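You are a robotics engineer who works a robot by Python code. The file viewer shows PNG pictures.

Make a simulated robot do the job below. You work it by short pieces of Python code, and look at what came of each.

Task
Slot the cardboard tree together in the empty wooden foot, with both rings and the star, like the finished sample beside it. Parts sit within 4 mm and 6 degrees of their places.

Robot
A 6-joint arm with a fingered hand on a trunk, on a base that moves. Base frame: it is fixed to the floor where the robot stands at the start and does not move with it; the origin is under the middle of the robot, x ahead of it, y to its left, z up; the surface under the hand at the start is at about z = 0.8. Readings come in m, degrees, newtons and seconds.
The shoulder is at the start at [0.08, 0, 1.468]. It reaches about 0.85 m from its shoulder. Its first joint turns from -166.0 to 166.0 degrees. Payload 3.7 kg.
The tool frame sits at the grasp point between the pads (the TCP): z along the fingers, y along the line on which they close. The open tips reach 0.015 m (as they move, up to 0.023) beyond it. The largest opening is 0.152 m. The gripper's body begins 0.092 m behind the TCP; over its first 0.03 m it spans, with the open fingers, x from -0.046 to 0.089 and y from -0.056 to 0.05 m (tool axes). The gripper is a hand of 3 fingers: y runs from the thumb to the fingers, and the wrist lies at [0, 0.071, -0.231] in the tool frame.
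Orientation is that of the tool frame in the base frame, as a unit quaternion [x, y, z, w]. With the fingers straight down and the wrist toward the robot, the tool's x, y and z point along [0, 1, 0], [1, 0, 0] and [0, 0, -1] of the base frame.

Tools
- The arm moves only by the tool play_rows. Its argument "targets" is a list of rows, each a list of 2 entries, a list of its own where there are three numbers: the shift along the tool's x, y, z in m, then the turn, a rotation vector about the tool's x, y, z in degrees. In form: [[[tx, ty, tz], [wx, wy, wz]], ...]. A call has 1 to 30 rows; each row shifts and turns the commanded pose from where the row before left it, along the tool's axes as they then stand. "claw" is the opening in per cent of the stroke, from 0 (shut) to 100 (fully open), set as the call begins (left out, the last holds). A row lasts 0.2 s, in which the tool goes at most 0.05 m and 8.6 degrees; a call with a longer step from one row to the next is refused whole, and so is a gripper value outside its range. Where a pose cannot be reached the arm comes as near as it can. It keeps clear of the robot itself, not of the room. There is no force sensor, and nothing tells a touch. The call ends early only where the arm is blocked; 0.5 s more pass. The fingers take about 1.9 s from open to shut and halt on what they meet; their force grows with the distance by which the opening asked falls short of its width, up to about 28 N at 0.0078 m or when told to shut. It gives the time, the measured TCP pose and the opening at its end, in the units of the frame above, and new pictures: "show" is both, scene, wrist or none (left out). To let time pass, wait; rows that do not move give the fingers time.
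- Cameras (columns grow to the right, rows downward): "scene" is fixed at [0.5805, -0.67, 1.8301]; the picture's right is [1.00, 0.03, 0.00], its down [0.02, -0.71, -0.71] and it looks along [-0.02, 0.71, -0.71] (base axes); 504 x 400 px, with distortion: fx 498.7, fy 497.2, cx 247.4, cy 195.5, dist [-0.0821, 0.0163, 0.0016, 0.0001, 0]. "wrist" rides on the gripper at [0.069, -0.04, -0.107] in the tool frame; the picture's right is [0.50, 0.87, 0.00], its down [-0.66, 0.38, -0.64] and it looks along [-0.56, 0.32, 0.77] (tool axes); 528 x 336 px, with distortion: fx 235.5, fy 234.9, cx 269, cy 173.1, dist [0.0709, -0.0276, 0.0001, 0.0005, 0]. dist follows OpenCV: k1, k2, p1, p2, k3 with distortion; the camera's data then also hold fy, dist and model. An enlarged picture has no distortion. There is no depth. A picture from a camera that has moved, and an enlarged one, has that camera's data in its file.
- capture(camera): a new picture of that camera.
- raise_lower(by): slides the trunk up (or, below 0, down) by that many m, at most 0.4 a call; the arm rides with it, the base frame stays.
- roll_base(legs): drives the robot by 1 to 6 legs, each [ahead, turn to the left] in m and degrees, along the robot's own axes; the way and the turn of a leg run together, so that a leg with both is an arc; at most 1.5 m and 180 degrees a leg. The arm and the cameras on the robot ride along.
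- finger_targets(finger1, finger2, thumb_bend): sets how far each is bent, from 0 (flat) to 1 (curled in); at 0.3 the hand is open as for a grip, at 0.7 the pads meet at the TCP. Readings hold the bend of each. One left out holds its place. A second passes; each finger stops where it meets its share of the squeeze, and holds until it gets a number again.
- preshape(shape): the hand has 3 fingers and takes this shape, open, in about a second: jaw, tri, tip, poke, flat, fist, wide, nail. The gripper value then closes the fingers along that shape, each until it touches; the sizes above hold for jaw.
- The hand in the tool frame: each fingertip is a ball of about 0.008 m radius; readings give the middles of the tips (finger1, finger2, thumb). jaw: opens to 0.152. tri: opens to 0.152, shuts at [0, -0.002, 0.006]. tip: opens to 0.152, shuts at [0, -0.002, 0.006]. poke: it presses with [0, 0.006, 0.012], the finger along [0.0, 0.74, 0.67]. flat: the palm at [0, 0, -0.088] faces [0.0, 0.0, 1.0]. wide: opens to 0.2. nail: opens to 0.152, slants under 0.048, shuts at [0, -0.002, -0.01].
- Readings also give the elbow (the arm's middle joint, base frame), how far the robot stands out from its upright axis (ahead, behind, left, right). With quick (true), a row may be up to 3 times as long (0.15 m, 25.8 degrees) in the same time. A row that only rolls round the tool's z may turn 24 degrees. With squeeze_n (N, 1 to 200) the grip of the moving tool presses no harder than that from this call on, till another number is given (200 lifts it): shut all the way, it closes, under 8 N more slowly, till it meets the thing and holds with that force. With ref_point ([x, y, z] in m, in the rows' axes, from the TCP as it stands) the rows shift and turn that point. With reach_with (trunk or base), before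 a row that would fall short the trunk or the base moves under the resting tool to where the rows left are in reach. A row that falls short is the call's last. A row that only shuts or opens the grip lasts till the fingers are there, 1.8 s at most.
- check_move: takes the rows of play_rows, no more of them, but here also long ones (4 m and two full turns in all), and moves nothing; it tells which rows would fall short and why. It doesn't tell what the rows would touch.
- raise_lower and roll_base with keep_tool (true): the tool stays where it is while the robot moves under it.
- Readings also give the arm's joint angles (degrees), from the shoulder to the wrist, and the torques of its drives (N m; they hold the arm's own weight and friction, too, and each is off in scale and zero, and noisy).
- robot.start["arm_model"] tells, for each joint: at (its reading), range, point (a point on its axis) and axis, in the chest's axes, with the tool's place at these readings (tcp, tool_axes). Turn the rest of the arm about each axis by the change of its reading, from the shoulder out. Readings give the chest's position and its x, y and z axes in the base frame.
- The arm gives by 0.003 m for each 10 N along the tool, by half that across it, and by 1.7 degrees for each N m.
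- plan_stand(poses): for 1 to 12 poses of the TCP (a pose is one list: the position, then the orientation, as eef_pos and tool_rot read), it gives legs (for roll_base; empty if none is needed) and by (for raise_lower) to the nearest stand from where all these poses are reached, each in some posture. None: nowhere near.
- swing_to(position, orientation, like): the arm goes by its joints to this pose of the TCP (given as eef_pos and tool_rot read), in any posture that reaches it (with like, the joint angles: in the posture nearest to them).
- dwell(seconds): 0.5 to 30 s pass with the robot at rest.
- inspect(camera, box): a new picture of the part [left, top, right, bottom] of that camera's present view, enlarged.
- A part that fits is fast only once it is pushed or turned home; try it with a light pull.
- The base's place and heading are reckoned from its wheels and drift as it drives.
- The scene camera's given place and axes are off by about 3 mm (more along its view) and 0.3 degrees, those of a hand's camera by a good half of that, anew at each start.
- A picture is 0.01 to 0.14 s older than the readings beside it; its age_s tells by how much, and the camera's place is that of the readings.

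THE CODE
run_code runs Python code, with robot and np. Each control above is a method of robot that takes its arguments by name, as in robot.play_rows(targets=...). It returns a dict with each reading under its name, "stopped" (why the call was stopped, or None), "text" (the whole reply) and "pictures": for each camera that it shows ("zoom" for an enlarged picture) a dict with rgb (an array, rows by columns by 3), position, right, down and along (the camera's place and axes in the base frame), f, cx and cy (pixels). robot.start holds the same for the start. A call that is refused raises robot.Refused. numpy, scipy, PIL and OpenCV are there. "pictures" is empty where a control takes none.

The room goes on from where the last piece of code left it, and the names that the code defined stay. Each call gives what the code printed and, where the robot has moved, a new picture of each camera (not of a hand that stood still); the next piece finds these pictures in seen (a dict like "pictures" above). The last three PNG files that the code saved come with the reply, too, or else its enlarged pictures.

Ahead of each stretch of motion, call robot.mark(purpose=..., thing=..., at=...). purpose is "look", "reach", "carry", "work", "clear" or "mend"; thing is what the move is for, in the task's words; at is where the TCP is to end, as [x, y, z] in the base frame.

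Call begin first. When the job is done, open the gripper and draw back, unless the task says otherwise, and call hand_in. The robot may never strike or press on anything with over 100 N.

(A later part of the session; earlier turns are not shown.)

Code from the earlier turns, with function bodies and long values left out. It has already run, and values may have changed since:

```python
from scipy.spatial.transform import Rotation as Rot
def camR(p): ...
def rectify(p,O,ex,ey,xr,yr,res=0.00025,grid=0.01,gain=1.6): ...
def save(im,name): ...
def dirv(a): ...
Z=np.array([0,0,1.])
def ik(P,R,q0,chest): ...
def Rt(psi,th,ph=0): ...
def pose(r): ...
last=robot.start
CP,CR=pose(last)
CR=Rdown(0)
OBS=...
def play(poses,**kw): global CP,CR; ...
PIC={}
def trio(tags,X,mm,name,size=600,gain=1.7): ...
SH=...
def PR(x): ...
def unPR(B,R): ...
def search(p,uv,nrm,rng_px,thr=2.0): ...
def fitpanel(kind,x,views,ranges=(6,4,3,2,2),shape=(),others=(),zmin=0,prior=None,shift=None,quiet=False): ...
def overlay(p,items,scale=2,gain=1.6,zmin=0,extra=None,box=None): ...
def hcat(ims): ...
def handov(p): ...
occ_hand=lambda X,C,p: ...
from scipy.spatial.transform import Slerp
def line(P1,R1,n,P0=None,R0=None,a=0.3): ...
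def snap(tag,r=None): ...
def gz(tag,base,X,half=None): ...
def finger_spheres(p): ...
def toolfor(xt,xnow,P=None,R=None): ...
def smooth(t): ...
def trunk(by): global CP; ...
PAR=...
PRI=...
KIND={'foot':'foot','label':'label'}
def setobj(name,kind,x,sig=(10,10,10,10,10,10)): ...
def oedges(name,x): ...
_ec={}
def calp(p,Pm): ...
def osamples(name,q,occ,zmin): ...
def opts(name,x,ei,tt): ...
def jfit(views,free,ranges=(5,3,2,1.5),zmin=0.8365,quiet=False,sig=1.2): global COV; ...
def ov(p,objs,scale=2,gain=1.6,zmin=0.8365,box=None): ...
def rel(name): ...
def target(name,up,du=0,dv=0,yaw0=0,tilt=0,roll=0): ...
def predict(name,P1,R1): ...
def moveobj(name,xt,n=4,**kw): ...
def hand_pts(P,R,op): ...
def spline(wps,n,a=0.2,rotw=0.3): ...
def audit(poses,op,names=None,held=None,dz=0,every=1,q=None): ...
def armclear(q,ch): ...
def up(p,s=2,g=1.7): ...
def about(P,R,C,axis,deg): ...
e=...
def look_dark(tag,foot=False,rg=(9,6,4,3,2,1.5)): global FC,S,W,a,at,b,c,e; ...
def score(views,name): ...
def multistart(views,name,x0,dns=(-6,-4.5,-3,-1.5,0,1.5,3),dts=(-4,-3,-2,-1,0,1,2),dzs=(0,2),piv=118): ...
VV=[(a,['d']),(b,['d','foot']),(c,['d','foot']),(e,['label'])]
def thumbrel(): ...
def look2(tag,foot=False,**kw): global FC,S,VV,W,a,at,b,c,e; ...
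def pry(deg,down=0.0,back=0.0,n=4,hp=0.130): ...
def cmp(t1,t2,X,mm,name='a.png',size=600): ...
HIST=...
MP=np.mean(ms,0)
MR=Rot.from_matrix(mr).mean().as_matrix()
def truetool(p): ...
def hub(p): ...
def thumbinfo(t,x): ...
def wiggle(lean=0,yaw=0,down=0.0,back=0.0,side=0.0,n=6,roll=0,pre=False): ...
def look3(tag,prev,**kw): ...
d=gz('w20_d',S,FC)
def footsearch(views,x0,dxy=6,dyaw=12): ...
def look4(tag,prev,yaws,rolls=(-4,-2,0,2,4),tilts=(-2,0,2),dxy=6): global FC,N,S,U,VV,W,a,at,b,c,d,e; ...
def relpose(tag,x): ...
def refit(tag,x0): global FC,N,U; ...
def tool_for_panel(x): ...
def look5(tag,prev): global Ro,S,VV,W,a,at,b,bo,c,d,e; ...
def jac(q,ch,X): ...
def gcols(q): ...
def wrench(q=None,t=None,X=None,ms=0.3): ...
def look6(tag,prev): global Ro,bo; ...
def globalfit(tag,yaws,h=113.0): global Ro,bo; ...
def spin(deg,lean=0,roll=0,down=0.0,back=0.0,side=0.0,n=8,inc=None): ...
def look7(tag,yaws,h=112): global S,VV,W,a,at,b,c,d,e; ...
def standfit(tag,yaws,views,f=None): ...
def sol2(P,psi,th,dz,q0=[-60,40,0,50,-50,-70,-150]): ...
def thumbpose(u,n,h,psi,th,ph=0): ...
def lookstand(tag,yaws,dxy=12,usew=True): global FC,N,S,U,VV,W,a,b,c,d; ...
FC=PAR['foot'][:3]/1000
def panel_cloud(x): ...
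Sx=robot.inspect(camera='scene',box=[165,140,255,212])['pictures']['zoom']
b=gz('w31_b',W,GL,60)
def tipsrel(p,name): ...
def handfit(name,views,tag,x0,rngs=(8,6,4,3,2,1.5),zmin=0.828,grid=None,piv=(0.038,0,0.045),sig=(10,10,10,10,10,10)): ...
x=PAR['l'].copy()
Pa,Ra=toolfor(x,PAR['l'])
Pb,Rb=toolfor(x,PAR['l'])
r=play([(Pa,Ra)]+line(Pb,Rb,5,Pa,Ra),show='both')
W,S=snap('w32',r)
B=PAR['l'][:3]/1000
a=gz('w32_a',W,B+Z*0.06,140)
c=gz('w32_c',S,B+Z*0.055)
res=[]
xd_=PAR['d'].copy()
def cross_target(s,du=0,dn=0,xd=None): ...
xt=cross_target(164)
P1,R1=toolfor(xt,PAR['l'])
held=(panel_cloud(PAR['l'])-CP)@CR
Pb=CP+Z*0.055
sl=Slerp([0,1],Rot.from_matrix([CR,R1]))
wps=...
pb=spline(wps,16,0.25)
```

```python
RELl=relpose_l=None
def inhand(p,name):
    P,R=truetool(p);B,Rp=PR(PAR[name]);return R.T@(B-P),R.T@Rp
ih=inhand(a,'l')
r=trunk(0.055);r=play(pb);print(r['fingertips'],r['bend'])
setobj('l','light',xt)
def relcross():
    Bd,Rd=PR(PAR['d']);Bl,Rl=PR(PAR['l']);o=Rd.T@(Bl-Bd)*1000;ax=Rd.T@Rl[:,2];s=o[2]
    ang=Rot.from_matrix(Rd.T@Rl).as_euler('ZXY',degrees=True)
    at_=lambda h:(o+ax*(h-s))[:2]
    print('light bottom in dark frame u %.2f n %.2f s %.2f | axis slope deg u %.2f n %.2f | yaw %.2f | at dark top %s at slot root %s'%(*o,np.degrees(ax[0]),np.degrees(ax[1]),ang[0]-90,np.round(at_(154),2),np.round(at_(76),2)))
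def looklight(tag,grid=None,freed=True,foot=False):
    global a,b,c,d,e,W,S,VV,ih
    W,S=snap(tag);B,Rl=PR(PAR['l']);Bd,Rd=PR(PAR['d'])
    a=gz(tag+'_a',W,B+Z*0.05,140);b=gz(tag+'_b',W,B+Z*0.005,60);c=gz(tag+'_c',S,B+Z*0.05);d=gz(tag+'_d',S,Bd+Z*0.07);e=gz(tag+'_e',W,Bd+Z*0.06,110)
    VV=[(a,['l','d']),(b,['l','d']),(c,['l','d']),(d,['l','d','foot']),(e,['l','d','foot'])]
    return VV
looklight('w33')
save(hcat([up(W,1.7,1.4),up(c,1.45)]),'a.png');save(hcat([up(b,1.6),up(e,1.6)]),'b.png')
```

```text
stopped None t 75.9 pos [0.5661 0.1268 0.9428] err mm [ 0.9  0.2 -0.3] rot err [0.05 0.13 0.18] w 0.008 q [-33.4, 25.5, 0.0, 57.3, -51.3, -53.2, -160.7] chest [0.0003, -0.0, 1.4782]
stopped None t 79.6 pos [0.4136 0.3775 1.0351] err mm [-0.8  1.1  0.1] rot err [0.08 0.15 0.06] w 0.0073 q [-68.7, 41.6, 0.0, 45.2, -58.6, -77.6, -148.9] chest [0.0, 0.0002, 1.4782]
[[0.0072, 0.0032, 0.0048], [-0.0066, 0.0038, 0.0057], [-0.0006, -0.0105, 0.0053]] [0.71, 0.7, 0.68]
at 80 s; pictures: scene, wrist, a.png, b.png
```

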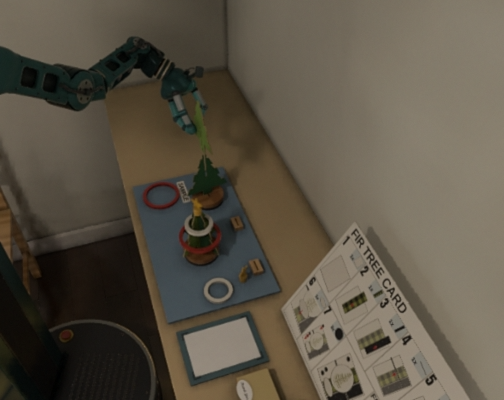

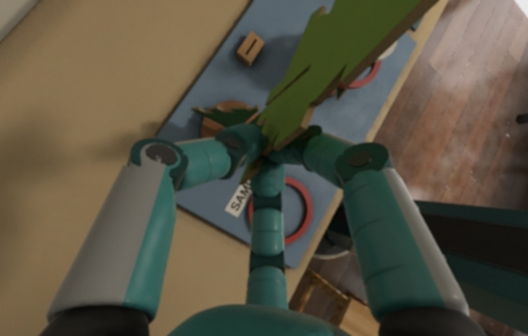

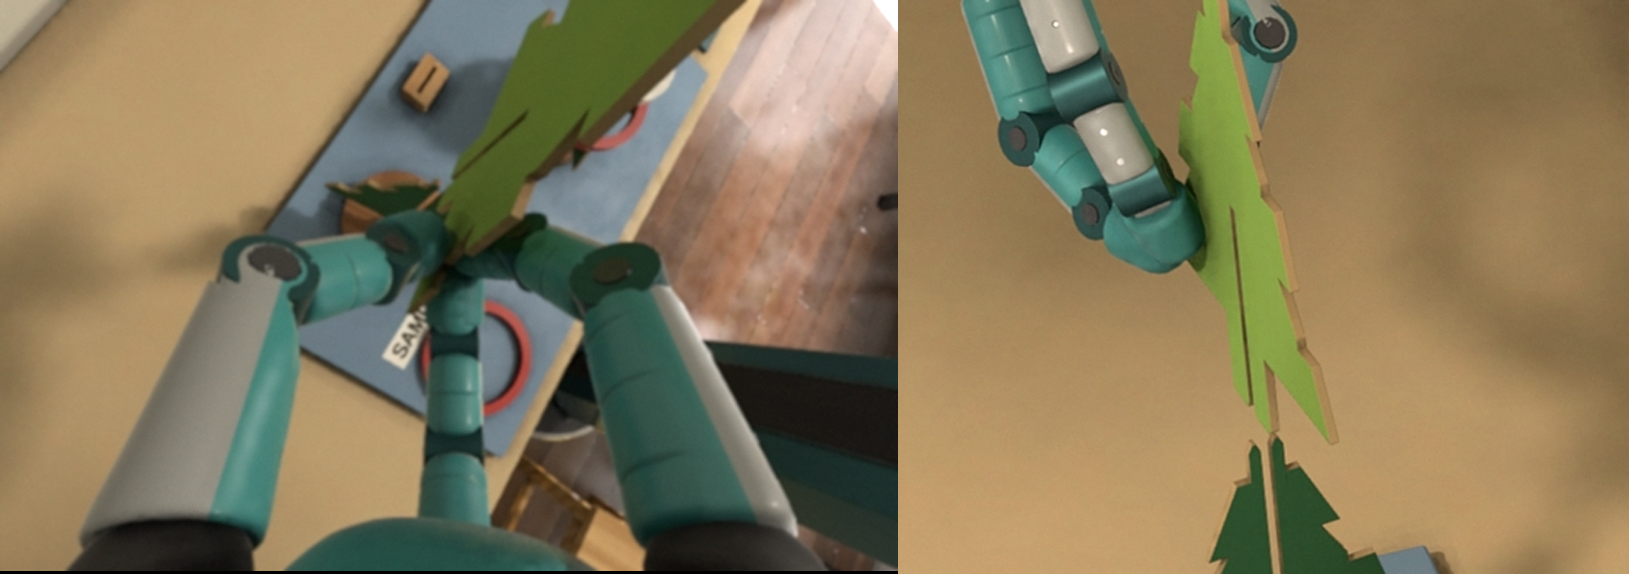

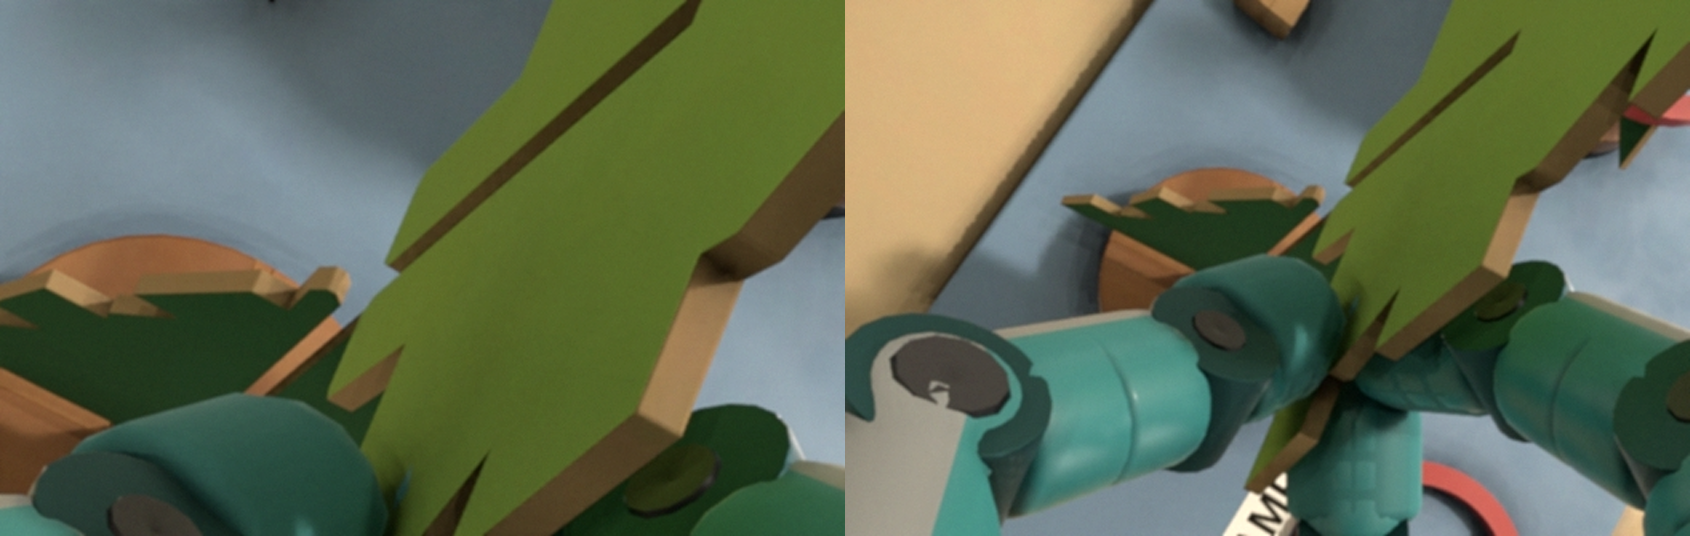

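```python
PAR['w33']=np.zeros(6);PRI['w33']=(np.zeros(6),np.array([1,1,1,.2,.2,.2]))
setobj('d','dark',PAR['d'],(0.3,0.3,0.2,1,2,1))
st=gz('w33_st',W,[0.532,0.232,0.82],50);lb=gz('w33_lb',W,[0.371,0.36,0.8115],50)
jfit([(lb,['label']),(e,['d','foot','l'])],[],ranges=(10,7,4,3),quiet=True)
handfit('l',[(a,['l','d']),(c,['l','d'])],'w33',PAR['l'].copy(),grid=dict(dn=(-1,0,1),dt=(-1.5,0,1.5),dy=(-1.5,0,1.5),dz=(0,)),rngs=(12,9,6,4))
setobj('l','light',PAR['l'])
jfit(VV+[(lb,['label'])],['l','d'],ranges=(6,4,3,2,1.5));relcross();rel('d');tipsrel(a,'l')
Bd,Rd=PR(PAR['d']);Bl,Rl=PR(PAR['l'])
z1=gz('w33_z',S,Bd+Rd@[0,0,0.155]);z2=gz('w33_z2',W,Bd+Rd@[0,0,0.155],44)
i1=rectify(calp(z1,PAR),Bd-Rd[:,1]*0.0015,Rd[:,0],Rd[:,2],(-0.015,0.015),(0.135,0.16),res=0.00005,grid=0.005)
i2=rectify(calp(z2,PAR),Bd+Rd[:,1]*0.0015,Rd[:,0],Rd[:,2],(-0.015,0.015),(0.135,0.16),res=0.00005,grid=0.005)
i3=rectify(calp(z1,PAR),Bl+Rl[:,1]*0.0015,Rl[:,0],Rl[:,2],(-0.018,0.018),(-0.005,0.02),res=0.00005,grid=0.005)
i4=rectify(calp(z2,PAR),Bl-Rl[:,1]*0.0015,Rl[:,0],Rl[:,2],(-0.018,0.018),(-0.005,0.02),res=0.00005,grid=0.005)
save(hcat([i1,i2]),'a.png');save(hcat([i3,i4]),'b.png');save(hcat([ov(a,['l','d','foot'],1.8),ov(c,['l','d'],1.6,box=(120,0,400,396))]),'c.png')
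```

```text
[[0.56, 0.0, 0.0, 0.0, 0.0], [0.52, 1.0, 0.0, 0.0, 0.0], [0.51, -1.0, 0.0, -1.5, 0.0]]
[(0, 'l', 487, 0.33), (0, 'd', 514, 0.43), (1, 'l', 647, 0.31), (1, 'd', 331, 0.38)]
l [441.   338.75 985.75 119.37  -0.19   2.16] +- [0.05 0.16 0.15 0.07 0.04 0.09]
w33 [ 1.24 -0.06  0.3  -0.14  0.12  0.13] +- [0.27 0.23 0.31 0.06 0.05 0.08]
[(0, 'l', 457, 0.2), (0, 'd', 435, 0.32), (1, 'l', 275, 0.44), (1, 'd', 334, 0.3), (2, 'l', 641, 0.29), (2, 'd', 272, 0.24), (3, 'l', 146, 0.32), (3, 'd', 734, 0.28), (3, 'foot', 194, 0.24), (4, 'l', 374, 0.23), (4, 'd', 421, 0.32), (4, 'foot', 57, 0.27), (5, 'label', 88, 0.07)]
l [440.99 338.93 985.61 119.34  -0.24   2.01] +- [0.04 0.18 0.18 0.05 0.03 0.08]
d [445.98 330.24 821.85  29.05  -2.81   0.11] +- [0.06 0.13 0.11 0.09 0.07 0.04]
w33 [ 1.45 -0.43  0.77 -0.2   0.02  0.12] +- [0.3  0.26 0.19 0.04 0.05 0.05]
light bottom in dark frame u -0.46 n 1.98 s 164.05 | axis slope deg u -0.36 n -0.80 | yaw 0.28 | at dark top [-0.39  2.12] at slot root [0.1  3.21]
d along31 0.36 along121 -0.40 up -13.34 | yaw -0.19 tilt -2.81 roll 0.11
tips in panel [[33.3, 8.3, 50.9], [42.9, 8.6, 40.9], [38.9, -5.5, 45.7]] panel normal in tool [ 0.014  0.999 -0.034]
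at 80 s; pictures: a.png, b.png, c.png
```

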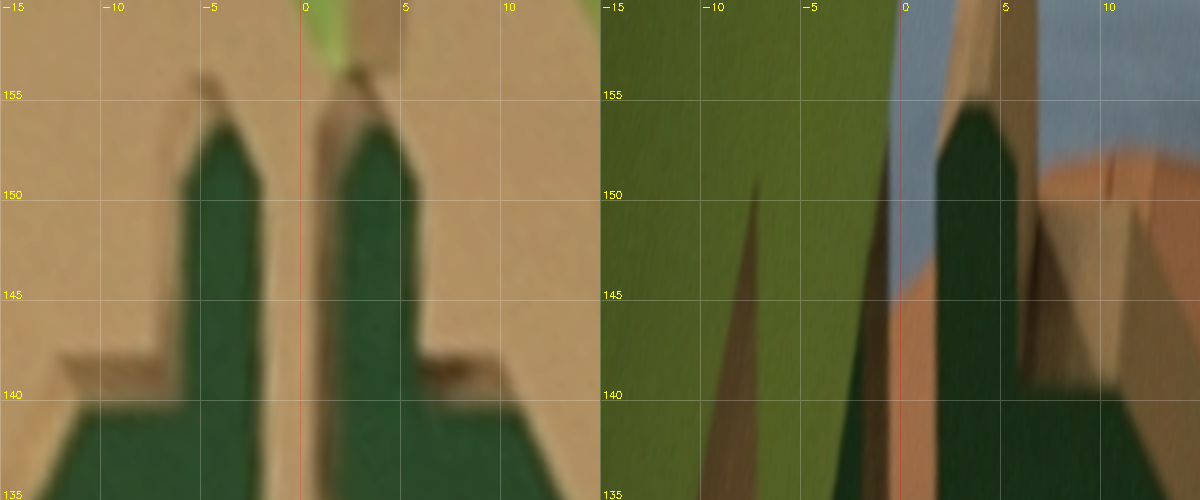

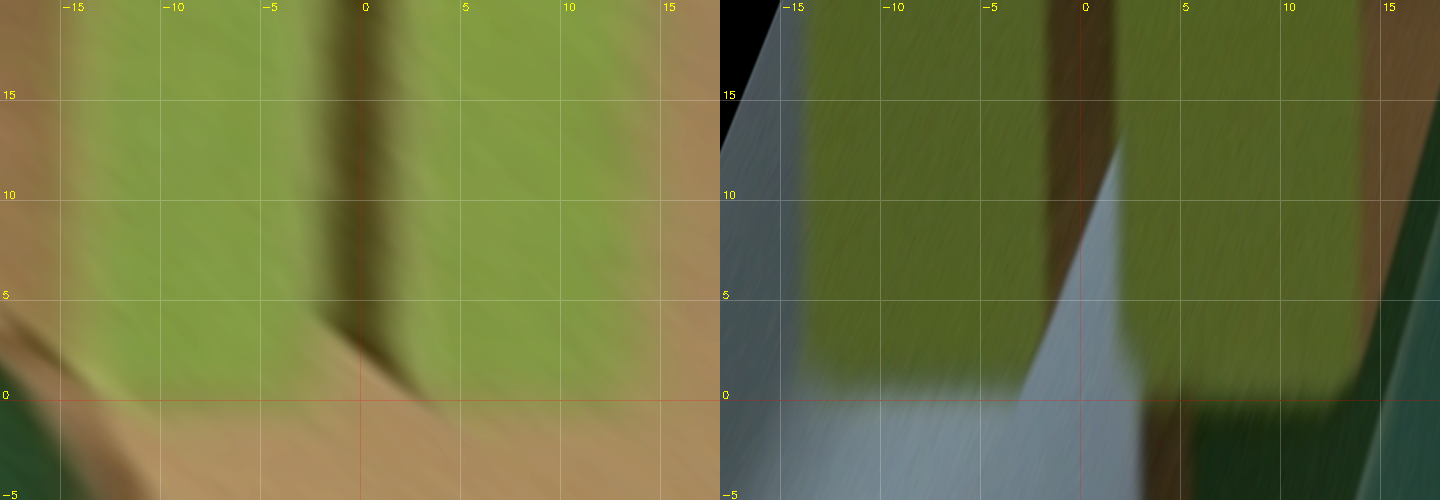

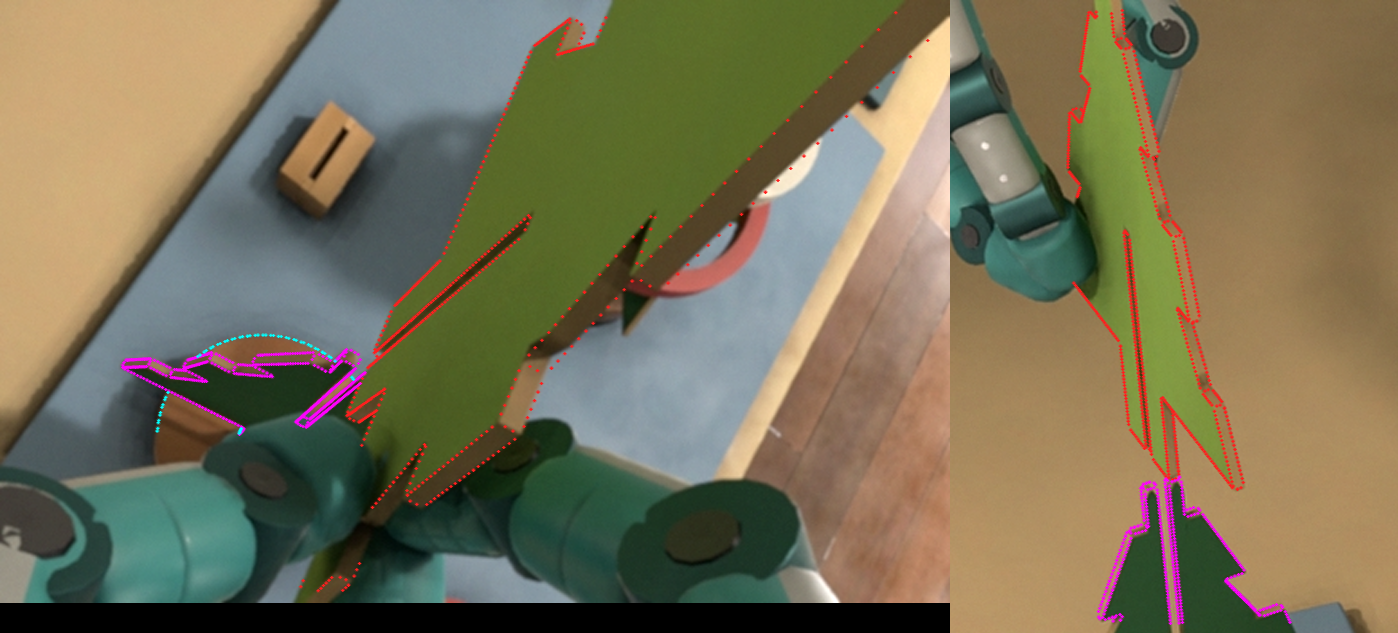

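```python
SH.update(h6=140.2,h7=154.2,w11=5.85,sw=1.83,w10=11.0)
def outline(kind,S=None):
    S=SH if S is None else S;g=S.get
    o=[(g('tw')-1.1,0),(g('tw'),2.5),(g('tw'),g('h1')),(g('w1'),g('h1')),(g('w2'),g('h2')),(g('w3'),g('h2')),(g('w4'),g('h3')),(g('w5'),g('h3')),(g('w6'),g('h4')),(g('w7'),g('h4')),(g('w8'),g('h5')),(g('w9'),g('h5')),(g('w10'),g('h6')),(g('w11'),g('h6')),(g('w11'),g('h7')-3),(g('w11')-1.3,g('h7'))]
    if kind=='dark': o=o+[(g('sw')+1.25,g('h7')),(g('sw'),g('h7')-3),(g('sw'),g('hs'))]
    else: o=[(g('sw'),g('hs')+1.5),(g('sw'),3),(g('sw')+1.25,0)]+o
    o=np.array(o,float);return np.vstack([o,o[::-1]*[-1,1]])/1000
_ec.clear()
setobj('l','light',PAR['l']);setobj('d','dark',PAR['d'],(0.3,0.3,0.2,1,2,1))
jfit(VV+[(lb,['label']),(z2,['l','d'])],['l','d'],ranges=(3,2,1.5));relcross();rel('d')
robot.mark(purpose='work',thing='light green tree panel, slotted over the dark one',at=[0.423,0.362,0.872])
xt=cross_target(157.5,0,-3.6);xt[5]+=0.3
r=moveobj('l',xt,3)
def measure(tag,rg=(8,6,4,3,2,1.5),prev=None,grid=None,label=True,free=('l','d'),dsig=(0.4,0.4,0.2,1,3,1.5)):
    global ih
    looklight(tag);PAR[tag]=PAR[prev].copy()*0.5 if prev else np.zeros(6);PRI[tag]=(PAR[tag].copy(),np.array([1,1,1,.2,.2,.2]))
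    ex=[(gz(tag+'_lb',W,[0.371,0.36,0.8115],55),['label'])] if label else []
    setobj('d','dark',PAR['d'],dsig);setobj('l','light',PAR['l'])
    # wrist pose from the held panel, then the rest
    P,R=truetool(a);xl_=PAR['l'].copy()
    jfit([(c,['l','d']),(d,['l','d','foot'])],['l','d'],ranges=(6,4,3),quiet=True)
    Bl,Rl=PR(PAR['l']);Rtool=Rl@ih[1].T;Ptool=Bl-Rtool@ih[0]
    Rc=camR(a);dpos=Rc@(Ptool+Rtool@MP-a['position'])*1000;drot=Rot.from_matrix(Rc@(Rtool@MR)).as_rotvec(degrees=True)
    cands=[PAR[tag].copy(),np.r_[dpos,drot],np.zeros(6)];sc=[]
    for p,_ in VV: search(p,np.zeros((1,2)),np.array([[1.,0]]),1)
    for cd in cands: PAR[tag]=cd;sc.append(score(VV[:1],'l')+score(VV[4:5],'d'))
    PAR[tag]=cands[int(np.argmax(sc))]
    jfit(VV+ex,list(free),ranges=rg);relcross();rel('d');rel('l');tipsrel(a,'l');ih=inhand(a,'l')
    save(hcat([ov(a,['l','d','foot'],1.6),ov(d,['l','d','foot'],1.5,box=(110,0,400,396)),ov(c,['l','d'],1.5,box=(150,0,380,396))]),'a.png')
ih=inhand(a,'l')
measure('w34',prev='w33')
```

```text
[(0, 'l', 458, 0.22), (0, 'd', 432, 0.26), (1, 'l', 266, 0.33), (1, 'd', 337, 0.32), (2, 'l', 639, 0.29), (2, 'd', 290, 0.25), (3, 'l', 142, 0.35), (3, 'd', 745, 0.24), (3, 'foot', 194, 0.24), (4, 'l', 373, 0.24), (4, 'd', 420, 0.3), (4, 'foot', 56, 0.31), (5, 'label', 88, 0.11), (6, 'l', 191, 0.41), (6, 'd', 267, 0.29)]
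l [441.   338.84 985.65 119.36  -0.21   2.05] +- [0.04 0.17 0.17 0.05 0.03 0.07]
d [445.94 330.38 821.84  29.02  -2.68   0.05] +- [0.05 0.12 0.11 0.08 0.06 0.04]
w33 [ 1.68 -0.62  0.9  -0.22 -0.03  0.08] +- [0.28 0.24 0.19 0.04 0.05 0.05]
light bottom in dark frame u -0.37 n 2.14 s 164.09 | axis slope deg u -0.28 n -0.63 | yaw 0.33 | at dark top [-0.32  2.25] at slot root [0.06 3.11]
d along31 0.40 along121 -0.27 up -13.34 | yaw -0.22 tilt -2.68 roll 0.05
ik [ -68.   42.   41.  -60.  -76. -147.] 0.0
stopped None t 80.7 pos [0.4168 0.3732 1.0267] err mm [-0.9  1.  -1.3] rot err [ 0.07  0.24 -0.23] w 0.0078 q [-68.3, 42.3, 0.0, 41.7, -59.5, -76.6, -147.0] chest [0.0, 0.0001, 1.4782]
[(0, 'l', 215, 0.34), (0, 'd', 388, 0.31), (1, 'l', 148, 0.34), (1, 'd', 255, 0.31), (2, 'l', 632, 0.27), (2, 'd', 334, 0.25), (3, 'l', 205, 0.29), (3, 'd', 725, 0.26), (3, 'foot', 194, 0.25), (4, 'l', 204, 0.27), (4, 'd', 363, 0.3), (4, 'foot', 52, 0.19), (5, 'label', 87, 0.1)]
l [444.2  330.33 982.24 118.68  -0.04   2.4 ] +- [0.05 0.28 0.21 0.06 0.05 0.13]
d [445.94 330.28 821.85  29.04  -2.76   0.1 ] +- [0.06 0.14 0.11 0.09 0.07 0.04]
w34 [ 0.5  -0.96 -0.17 -0.12  0.03  0.11] +- [0.32 0.27 0.21 0.04 0.06 0.06]
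light bottom in dark frame u -1.78 n -6.82 s 160.23 | axis slope deg u -0.13 n -0.36 | yaw -0.36 | at dark top [-1.77 -6.78] at slot root [-1.59 -6.29]
d along31 0.35 along121 -0.35 up -13.33 | yaw -0.20 tilt -2.76 roll 0.10
l along31 -1.14 along121 0.54 up 147.05 | yaw 89.44 tilt -0.04 roll 2.40
tips in panel [[36.8, 6.6, 48.0], [46.3, 7.0, 38.0], [42.4, -7.2, 42.9]] panel normal in tool [ 0.013  0.999 -0.035]
at 81 s; pictures: scene, wrist, a.png
```

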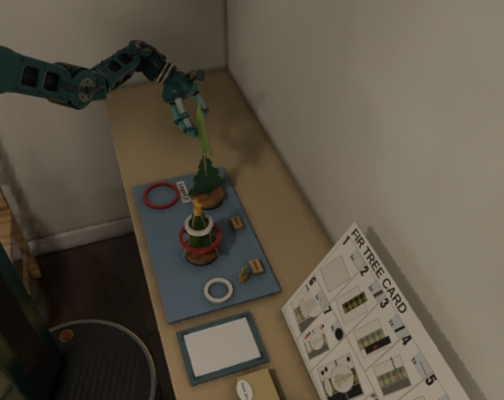

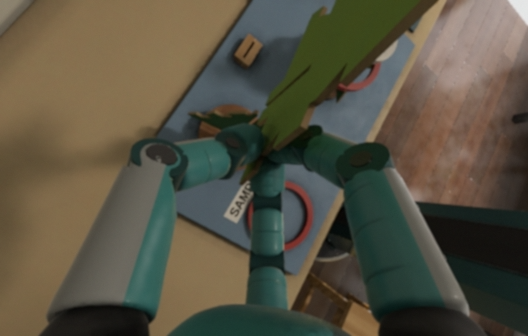

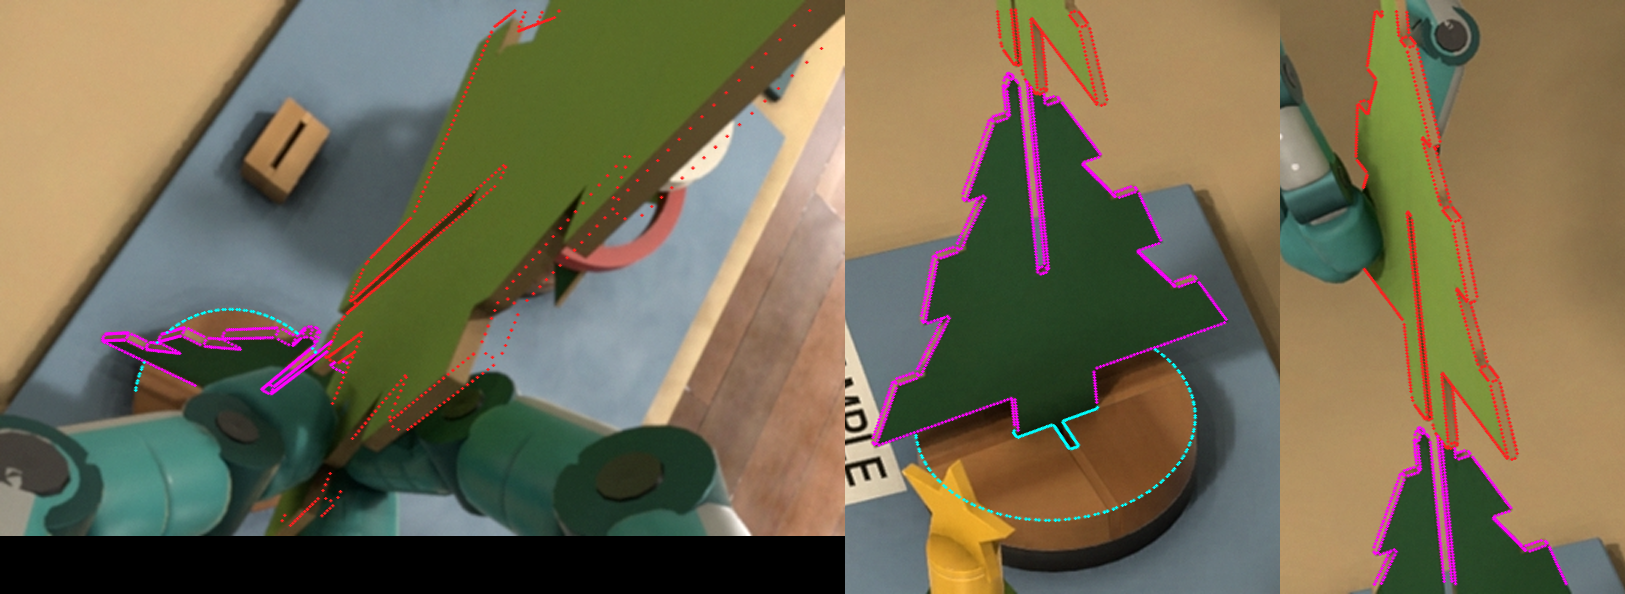

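```python
HIST['l33']=np.array([441.,338.84,985.65,119.36,-0.21,2.05]);PAR['l']=HIST['l33'].copy();ih=inhand(PIC['w33_a'],'l')
def lfit(tag,rg=(6,4,3,2,1.5),free=('l','d'),dsig=(0.4,0.4,0.2,1,3,1.5),grid=None):
    global ih
    ex=[(PIC[tag+'_lb'],['label'])] if tag+'_lb' in PIC else []
    PAR[tag]=np.zeros(6);PRI[tag]=(np.zeros(6),np.array([1,1,1,.2,.2,.2]));setobj('d','dark',PAR['d'],dsig)
    def put():
        P,R=truetool(a);setobj('l','light',unPR(P+R@ih[0],R@ih[1]))
    put();jfit([(d,['d','foot','l'])],['d'],ranges=(8,5,3),quiet=True) if dsig[4]>2 else None
    for rgs in ((12,8,5),(4,3)):
        put();keep=KIND['l'];xl_=PAR['l'].copy()
        vs=[(e,['d','foot'])]+ex
        jfit(vs,[],ranges=rgs,quiet=True)
    put()
    if grid: handfit('l',[(a,['l','d']),(c,['l','d'])],tag,PAR['l'].copy(),grid=grid,rngs=(8,6))
    jfit(VV+ex,list(free),ranges=rg);relcross();rel('d');rel('l');tipsrel(a,'l');ih=inhand(a,'l');HIST['l'+tag[1:]]=PAR['l'].copy()
    save(hcat([ov(a,['l','d','foot'],1.6),ov(d,['l','d','foot'],1.5,box=(110,0,400,396)),ov(c,['l','d'],1.5,box=(150,0,380,396))]),'a.png')
def measure(tag,label=True,**kw):
    looklight(tag)
    if label: gz(tag+'_lb',W,[0.371,0.36,0.8115],55)
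    lfit(tag,**kw)
lfit('w34')
```

```text
[(0, 'l', 461, 0.23), (0, 'd', 381, 0.29), (1, 'l', 263, 0.38), (1, 'd', 250, 0.26), (2, 'l', 633, 0.27), (2, 'd', 332, 0.24), (3, 'l', 206, 0.31), (3, 'd', 724, 0.26), (3, 'foot', 194, 0.25), (4, 'l', 382, 0.22), (4, 'd', 355, 0.28), (4, 'foot', 51, 0.25), (5, 'label', 84, 0.08)]
l [443.77 333.5  979.5  118.55   0.12   2.82] +- [0.04 0.16 0.16 0.05 0.03 0.07]
d [445.95 330.31 821.85  29.08  -2.75   0.07] +- [0.06 0.14 0.11 0.09 0.07 0.04]
w34 [ 0.93 -0.81 -0.09 -0.09 -0.05  0.05] +- [0.29 0.24 0.18 0.04 0.05 0.05]
light bottom in dark frame u -0.55 n -3.71 s 157.65 | axis slope deg u 0.07 n 0.08 | yaw -0.52 | at dark top [-0.56 -3.72] at slot root [-0.66 -3.82]
d along31 0.38 along121 -0.33 up -13.33 | yaw -0.16 tilt -2.75 roll 0.07
l along31 0.03 along121 3.52 up 144.32 | yaw 89.31 tilt 0.12 roll 2.82
tips in panel [[33.2, 8.2, 50.9], [42.8, 8.6, 40.9], [38.9, -5.6, 45.8]] panel normal in tool [ 0.013  0.999 -0.04 ]
at 81 s; pictures: a.png
```

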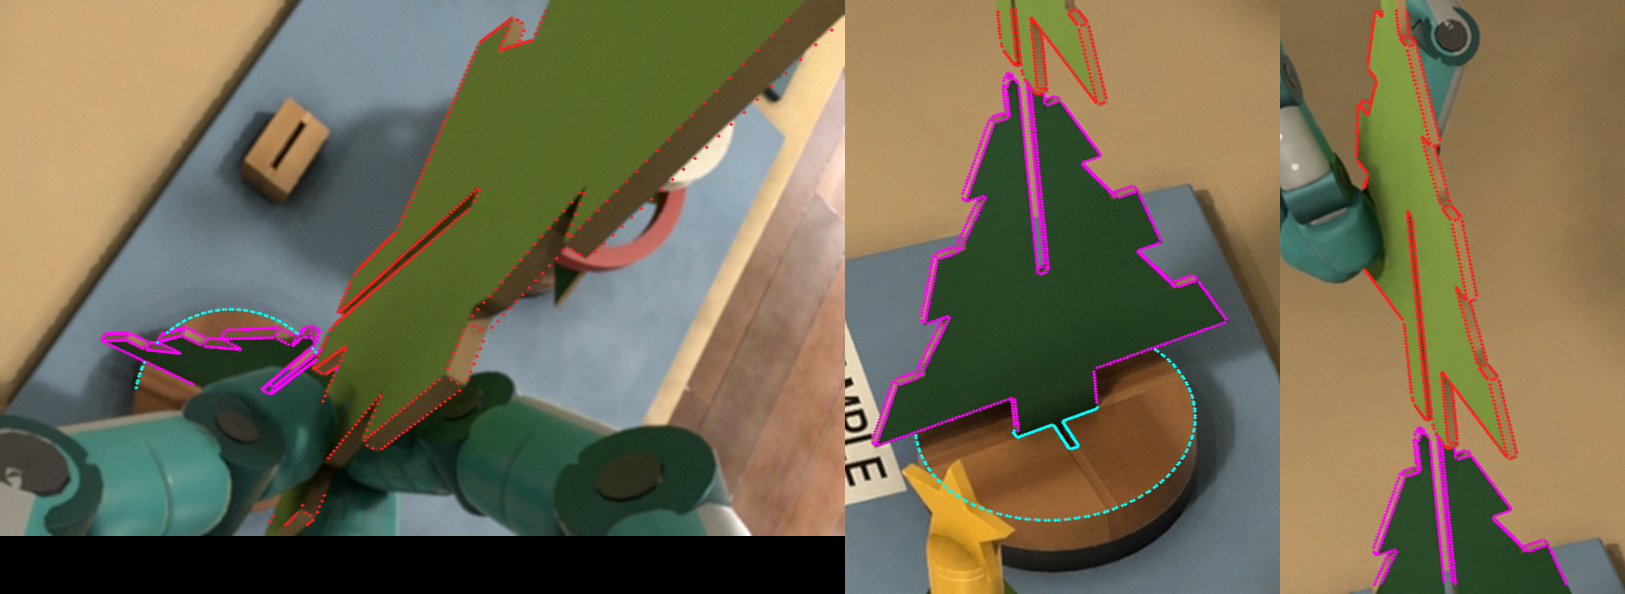

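```python
xt=cross_target(155.5,0.05,-3.6)
r=moveobj('l',xt,2)
r=trunk(-0.02);PAR['l'][2]-=20
measure('w35')
```

```text
ik [ -68.   42.   42.  -60.  -76. -147.] 0.0
stopped None t 81.6 pos [0.4181 0.3717 1.0262] err mm [ 0.2 -0.5  0.3] rot err [ 0.03  0.06 -0.12] w 0.0078 q [-68.3, 42.0, 0.0, 42.0, -59.5, -76.2, -147.2] chest [0.0001, 0.0001, 1.4782]
stopped None t 82.6 pos [0.417  0.3724 1.0053] err mm [-0.9  0.2 -0.6] rot err [ 0.12  0.14 -0.23] w 0.0071 q [-68.3, 42.0, 0.0, 41.7, -59.5, -76.1, -147.0] chest [0.001, 0.0001, 1.4587]
[(0, 'l', 440, 0.3), (0, 'd', 399, 0.32), (1, 'l', 243, 0.29), (1, 'd', 302, 0.25), (2, 'l', 629, 0.33), (2, 'd', 409, 0.25), (3, 'l', 273, 0.32), (3, 'd', 660, 0.28), (3, 'foot', 194, 0.25), (4, 'l', 361, 0.25), (4, 'd', 397, 0.28), (4, 'foot', 41, 0.15), (5, 'label', 94, 0.06)]
l [444.54 333.33 957.08 119.4    0.03   2.77] +- [0.04 0.16 0.16 0.05 0.04 0.08]
d [446.   330.27 821.82  29.08  -2.76   0.07] +- [0.05 0.13 0.11 0.08 0.06 0.04]
w35 [ 0.05 -1.55  1.39 -0.2  -0.02  0.01] +- [0.27 0.24 0.17 0.04 0.05 0.05]
light bottom in dark frame u 0.05 n -3.13 s 135.27 | axis slope deg u -0.05 n 0.01 | yaw 0.32 | at dark top [ 0.04 -3.13] at slot root [ 0.11 -3.14]
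d along31 0.40 along121 -0.39 up -13.37 | yaw -0.16 tilt -2.76 roll 0.07
l along31 0.62 along121 2.99 up 121.89 | yaw 90.16 tilt 0.03 roll 2.77
tips in panel [[33.3, 8.2, 51.1], [43.6, 9.2, 42.0], [38.9, -5.6, 45.9]] panel normal in tool [ 0.016  0.999 -0.034]
at 83 s; pictures: scene, wrist, a.png
```

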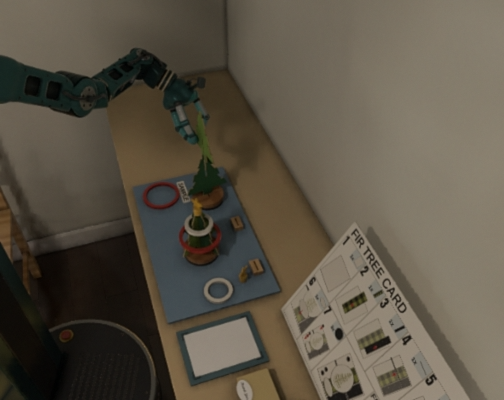

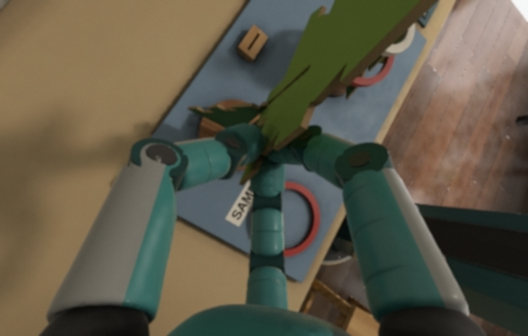

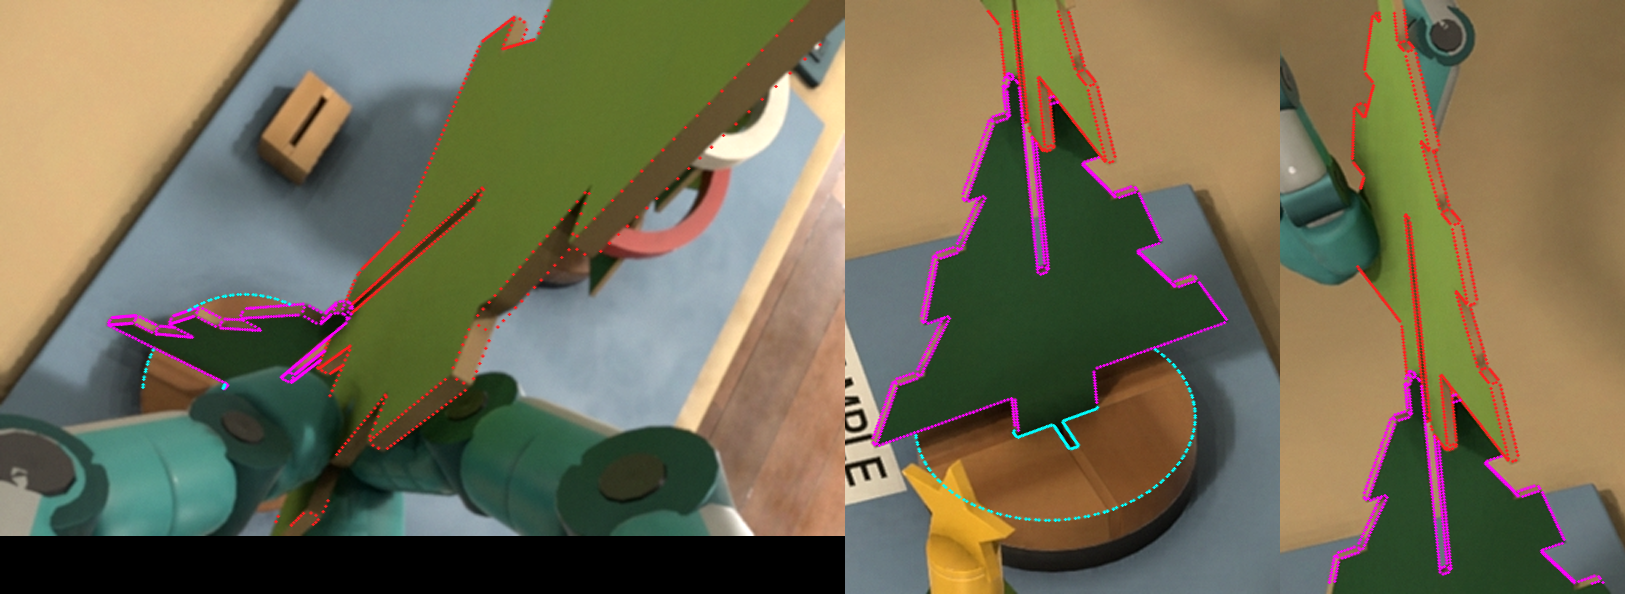

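```python
r=trunk(-0.054);PAR['l'][2]-=54
measure('w36')
```

```text
stopped None t 83.8 pos [0.4172 0.3716 0.9509] err mm [-0.7 -0.6 -1. ] rot err [ 0.12  0.14 -0.23] w 0.0075 q [-68.3, 41.9, 0.0, 42.3, -59.4, -76.2, -147.3] chest [-0.0004, 0.0011, 1.4039]
[(0, 'l', 369, 0.38), (0, 'd', 382, 0.27), (1, 'l', 180, 0.39), (1, 'd', 297, 0.24), (2, 'l', 543, 0.25), (2, 'd', 575, 0.32), (3, 'l', 367, 0.32), (3, 'd', 609, 0.35), (3, 'foot', 196, 0.24), (4, 'l', 298, 0.38), (4, 'd', 370, 0.3), (4, 'foot', 50, 0.24), (5, 'label', 29, 0.13)]
l [443.84 333.81 903.62 118.86   0.14   2.3 ] +- [0.04 0.14 0.15 0.05 0.04 0.08]
d [446.07 330.12 821.86  29.05  -2.87   0.06] +- [0.05 0.12 0.1  0.07 0.07 0.04]
w36 [ 0.23 -1.06  0.95 -0.23  0.01  0.14] +- [0.25 0.22 0.17 0.05 0.05 0.04]
light bottom in dark frame u -0.26 n 0.22 s 81.87 | axis slope deg u 0.09 n -0.57 | yaw -0.19 | at dark top [-0.14 -0.5 ] at slot root [-0.26  0.27]
d along31 0.39 along121 -0.56 up -13.32 | yaw -0.19 tilt -2.87 roll 0.06
l along31 0.24 along121 3.76 up 68.44 | yaw 89.61 tilt 0.14 roll 2.30
tips in panel [[33.2, 8.2, 50.9], [45.0, 8.5, 41.0], [38.9, -5.6, 45.7]] panel normal in tool [ 0.011  0.999 -0.042]
at 84 s; pictures: scene, wrist, a.png
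```

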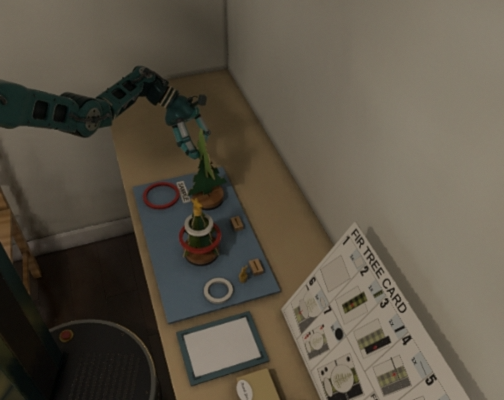

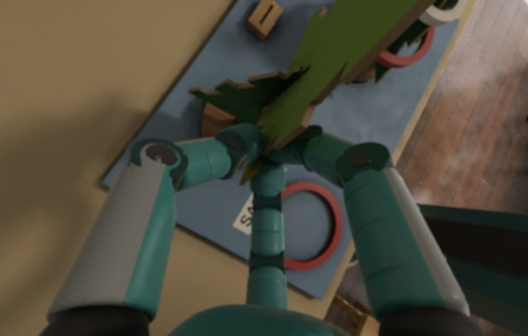

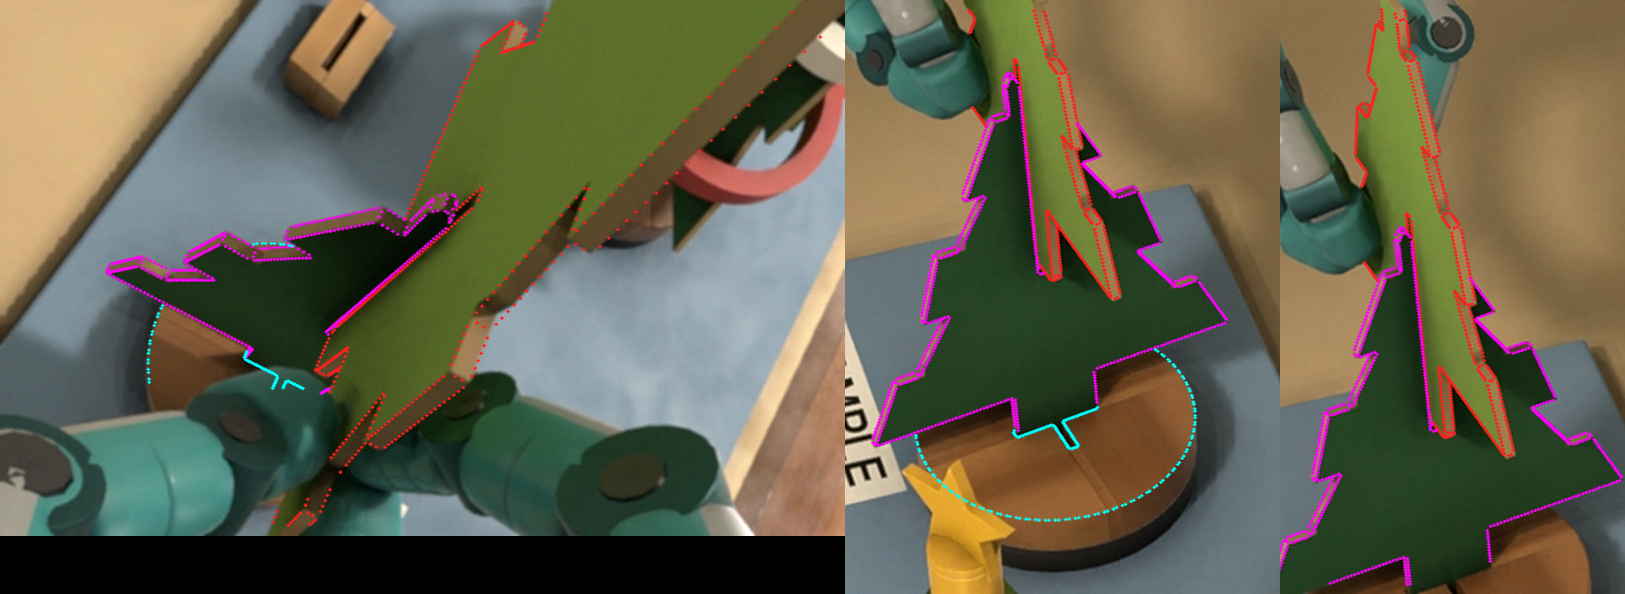

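```python
x0=PAR['l'].copy();x1=cross_target(70,-0.1,-0.1);x1[5]=2.7
f=PAR['foot'];U=dirv(f[3]);N=dirv(f[3]+90)
x2=np.array([*(f[:3]+0.15*U+Z*(66-13.3)),f[3]+90,0,0.25])
poses=[]
for t in (0.12,0.4,0.72,1.0): poses.append(toolfor(x0+(x1-x0)*t,x0))
for t in (0.25,0.55,0.85,1.0): poses.append(toolfor(x1+(x2-x1)*t,x0))
q,e_=ik(*poses[3],last['joint angles'],np.array(last['chest position']));print(np.round(q),e_);assert e_<3e-4
r=play(poses);setobj('l','light',x2);xd_=PAR['d'].copy();xd_[4]=0;xd_[:3]+=0.4*N;setobj('d','dark',xd_)
measure('w37',label=False)
```

```text
[ -68.   43.    0.   37.  -61.  -74. -144.] 1.5393854690708982e-09
stopped None t 85.9 pos [0.4193 0.3669 0.9374] err mm [-0.8 -0.2 -0.3] rot err [-0.13 -0.26 -0.05] w 0.0074 q [-67.5, 39.6, 0.0, 44.5, -58.6, -74.3, -146.9] chest [-0.0002, 0.0012, 1.4039]
[(0, 'l', 336, 0.43), (0, 'd', 401, 0.28), (1, 'l', 183, 0.35), (1, 'd', 216, 0.33), (2, 'l', 550, 0.29), (2, 'd', 662, 0.27), (3, 'l', 415, 0.29), (3, 'd', 667, 0.26), (3, 'foot', 148, 0.33), (4, 'l', 256, 0.32), (4, 'd', 391, 0.26), (4, 'foot', 40, 0.27)]
l [446.19 329.99 887.64 119.6   -0.21   0.36] +- [0.04 0.16 0.16 0.05 0.04 0.08]
d [446.09 330.12 821.8   29.14   0.04   0.01] +- [0.05 0.13 0.11 0.06 0.06 0.03]
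w37 [ 0.33 -1.01  0.55 -0.16 -0.06  0.12] +- [0.25 0.21 0.17 0.05 0.05 0.06]
light bottom in dark frame u 0.01 n -0.12 s 65.84 | axis slope deg u -0.23 n 0.40 | yaw 0.46 | at dark top [-0.34  0.5 ] at slot root [-0.03 -0.05]
d along31 0.41 along121 -0.56 up -13.38 | yaw -0.10 tilt 0.04 roll 0.01
l along31 0.43 along121 -0.73 up 52.46 | yaw 90.35 tilt -0.21 roll 0.36
tips in panel [[33.2, 8.2, 50.8], [43.5, 9.3, 41.1], [38.9, -5.6, 45.6]] panel normal in tool [ 0.013  0.999 -0.04 ]
at 86 s; pictures: scene, wrist, a.png
```

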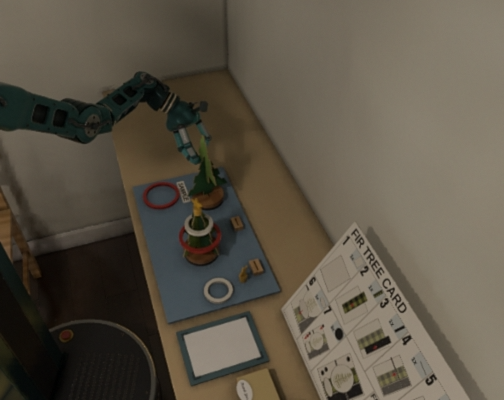

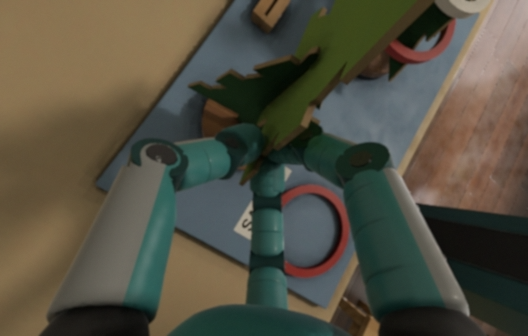

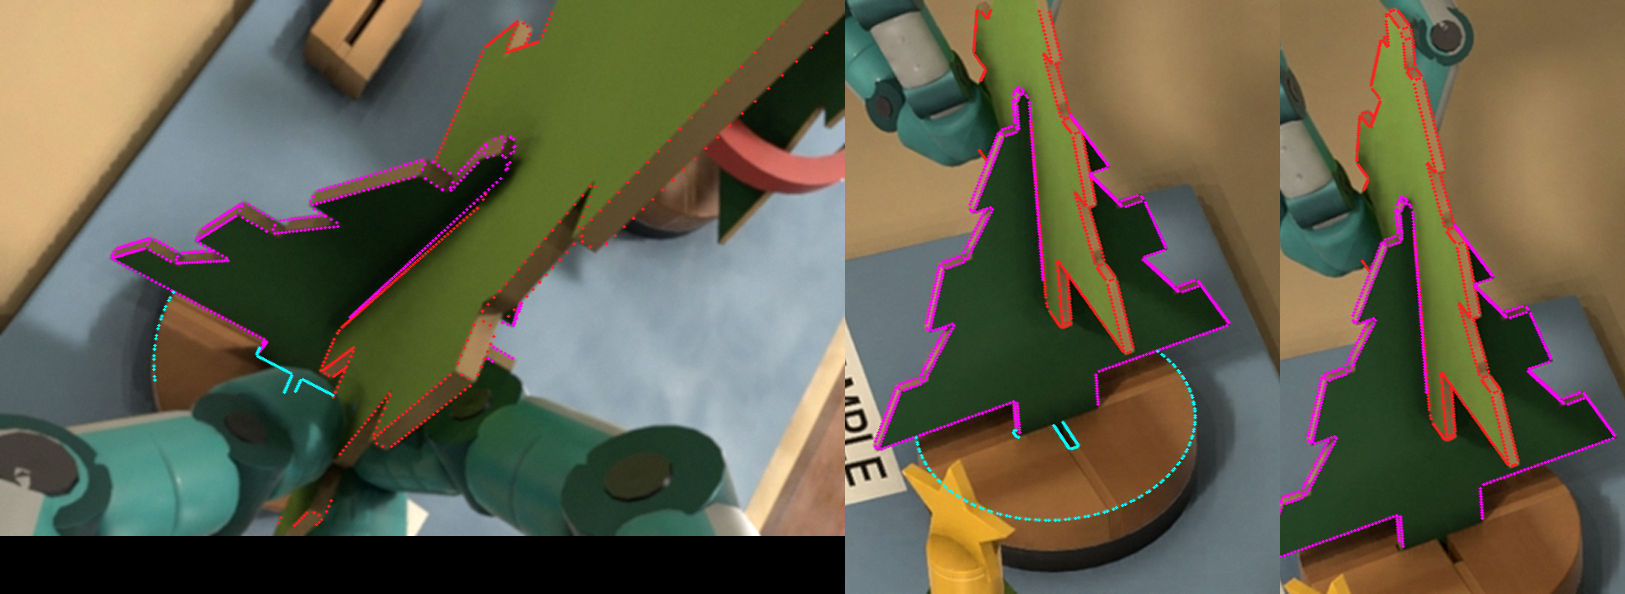

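```python
r=trunk(-0.050);PAR['l'][2]-=50
PRI['foot']=(PAR['foot'].copy(),np.array([2,2,1,2,0.01,0.01,0.01]))
measure('w38',label=False,free=('l','d','foot'))
cc=trio(['w38_d'],FC+Z*0.008,22,None,600)[0];bb=trio(['w38_b'],FC+Z*0.003,22,None,600)[0]
save(np.vstack([hcat([cc['rgb'],bb['rgb']]),hcat([ov(cc,['l','d','foot'],1,1),ov(bb,['l','d','foot'],1,1)])]),'b.png')
```

```text
stopped None t 87.2 pos [0.4194 0.3676 0.8881] err mm [-0.7  0.5  0.4] rot err [-0.13 -0.26 -0.05] w 0.0074 q [-67.6, 39.6, 0.0, 44.8, -58.5, -74.4, -147.1] chest [-0.0002, 0.0003, 1.3551]
[(0, 'l', 274, 0.35), (0, 'd', 387, 0.29), (1, 'l', 180, 0.2), (1, 'd', 49, 0.3), (2, 'l', 512, 0.3), (2, 'd', 680, 0.24), (3, 'l', 513, 0.31), (3, 'd', 675, 0.22), (3, 'foot', 150, 0.32), (4, 'l', 249, 0.3), (4, 'd', 338, 0.29), (4, 'foot', 77, 0.42)]
l [445.72 330.28 838.62 119.59  -0.14   0.37] +- [0.05 0.22 0.2  0.06 0.04 0.08]
d [445.73 329.99 821.88  29.08  -0.04   0.04] +- [0.05 0.18 0.16 0.06 0.06 0.03]
foot [445.31 330.12 835.36  29.58  14.41   1.6   45.03] +- [0.08 0.2  0.22 0.51 0.01 0.01 0.01]
w38 [ 1.07 -0.77  0.07 -0.12  0.11  0.23] +- [0.25 0.2  0.15 0.05 0.06 0.06]
light bottom in dark frame u 0.12 n 0.25 s 16.75 | axis slope deg u -0.19 n 0.33 | yaw 0.51 | at dark top [-0.33  1.04] at slot root [-0.08  0.59]
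d along31 0.31 along121 -0.32 up -13.48 | yaw -0.50 tilt -0.04 roll 0.04
l along31 0.44 along121 -0.06 up 3.26 | yaw 90.00 tilt -0.14 roll 0.37
tips in panel [[33.3, 8.2, 50.9], [43.5, 9.2, 41.2], [38.8, -5.6, 45.7]] panel normal in tool [ 0.014  0.999 -0.039]
at 87 s; pictures: scene, wrist, a.png, b.png
```

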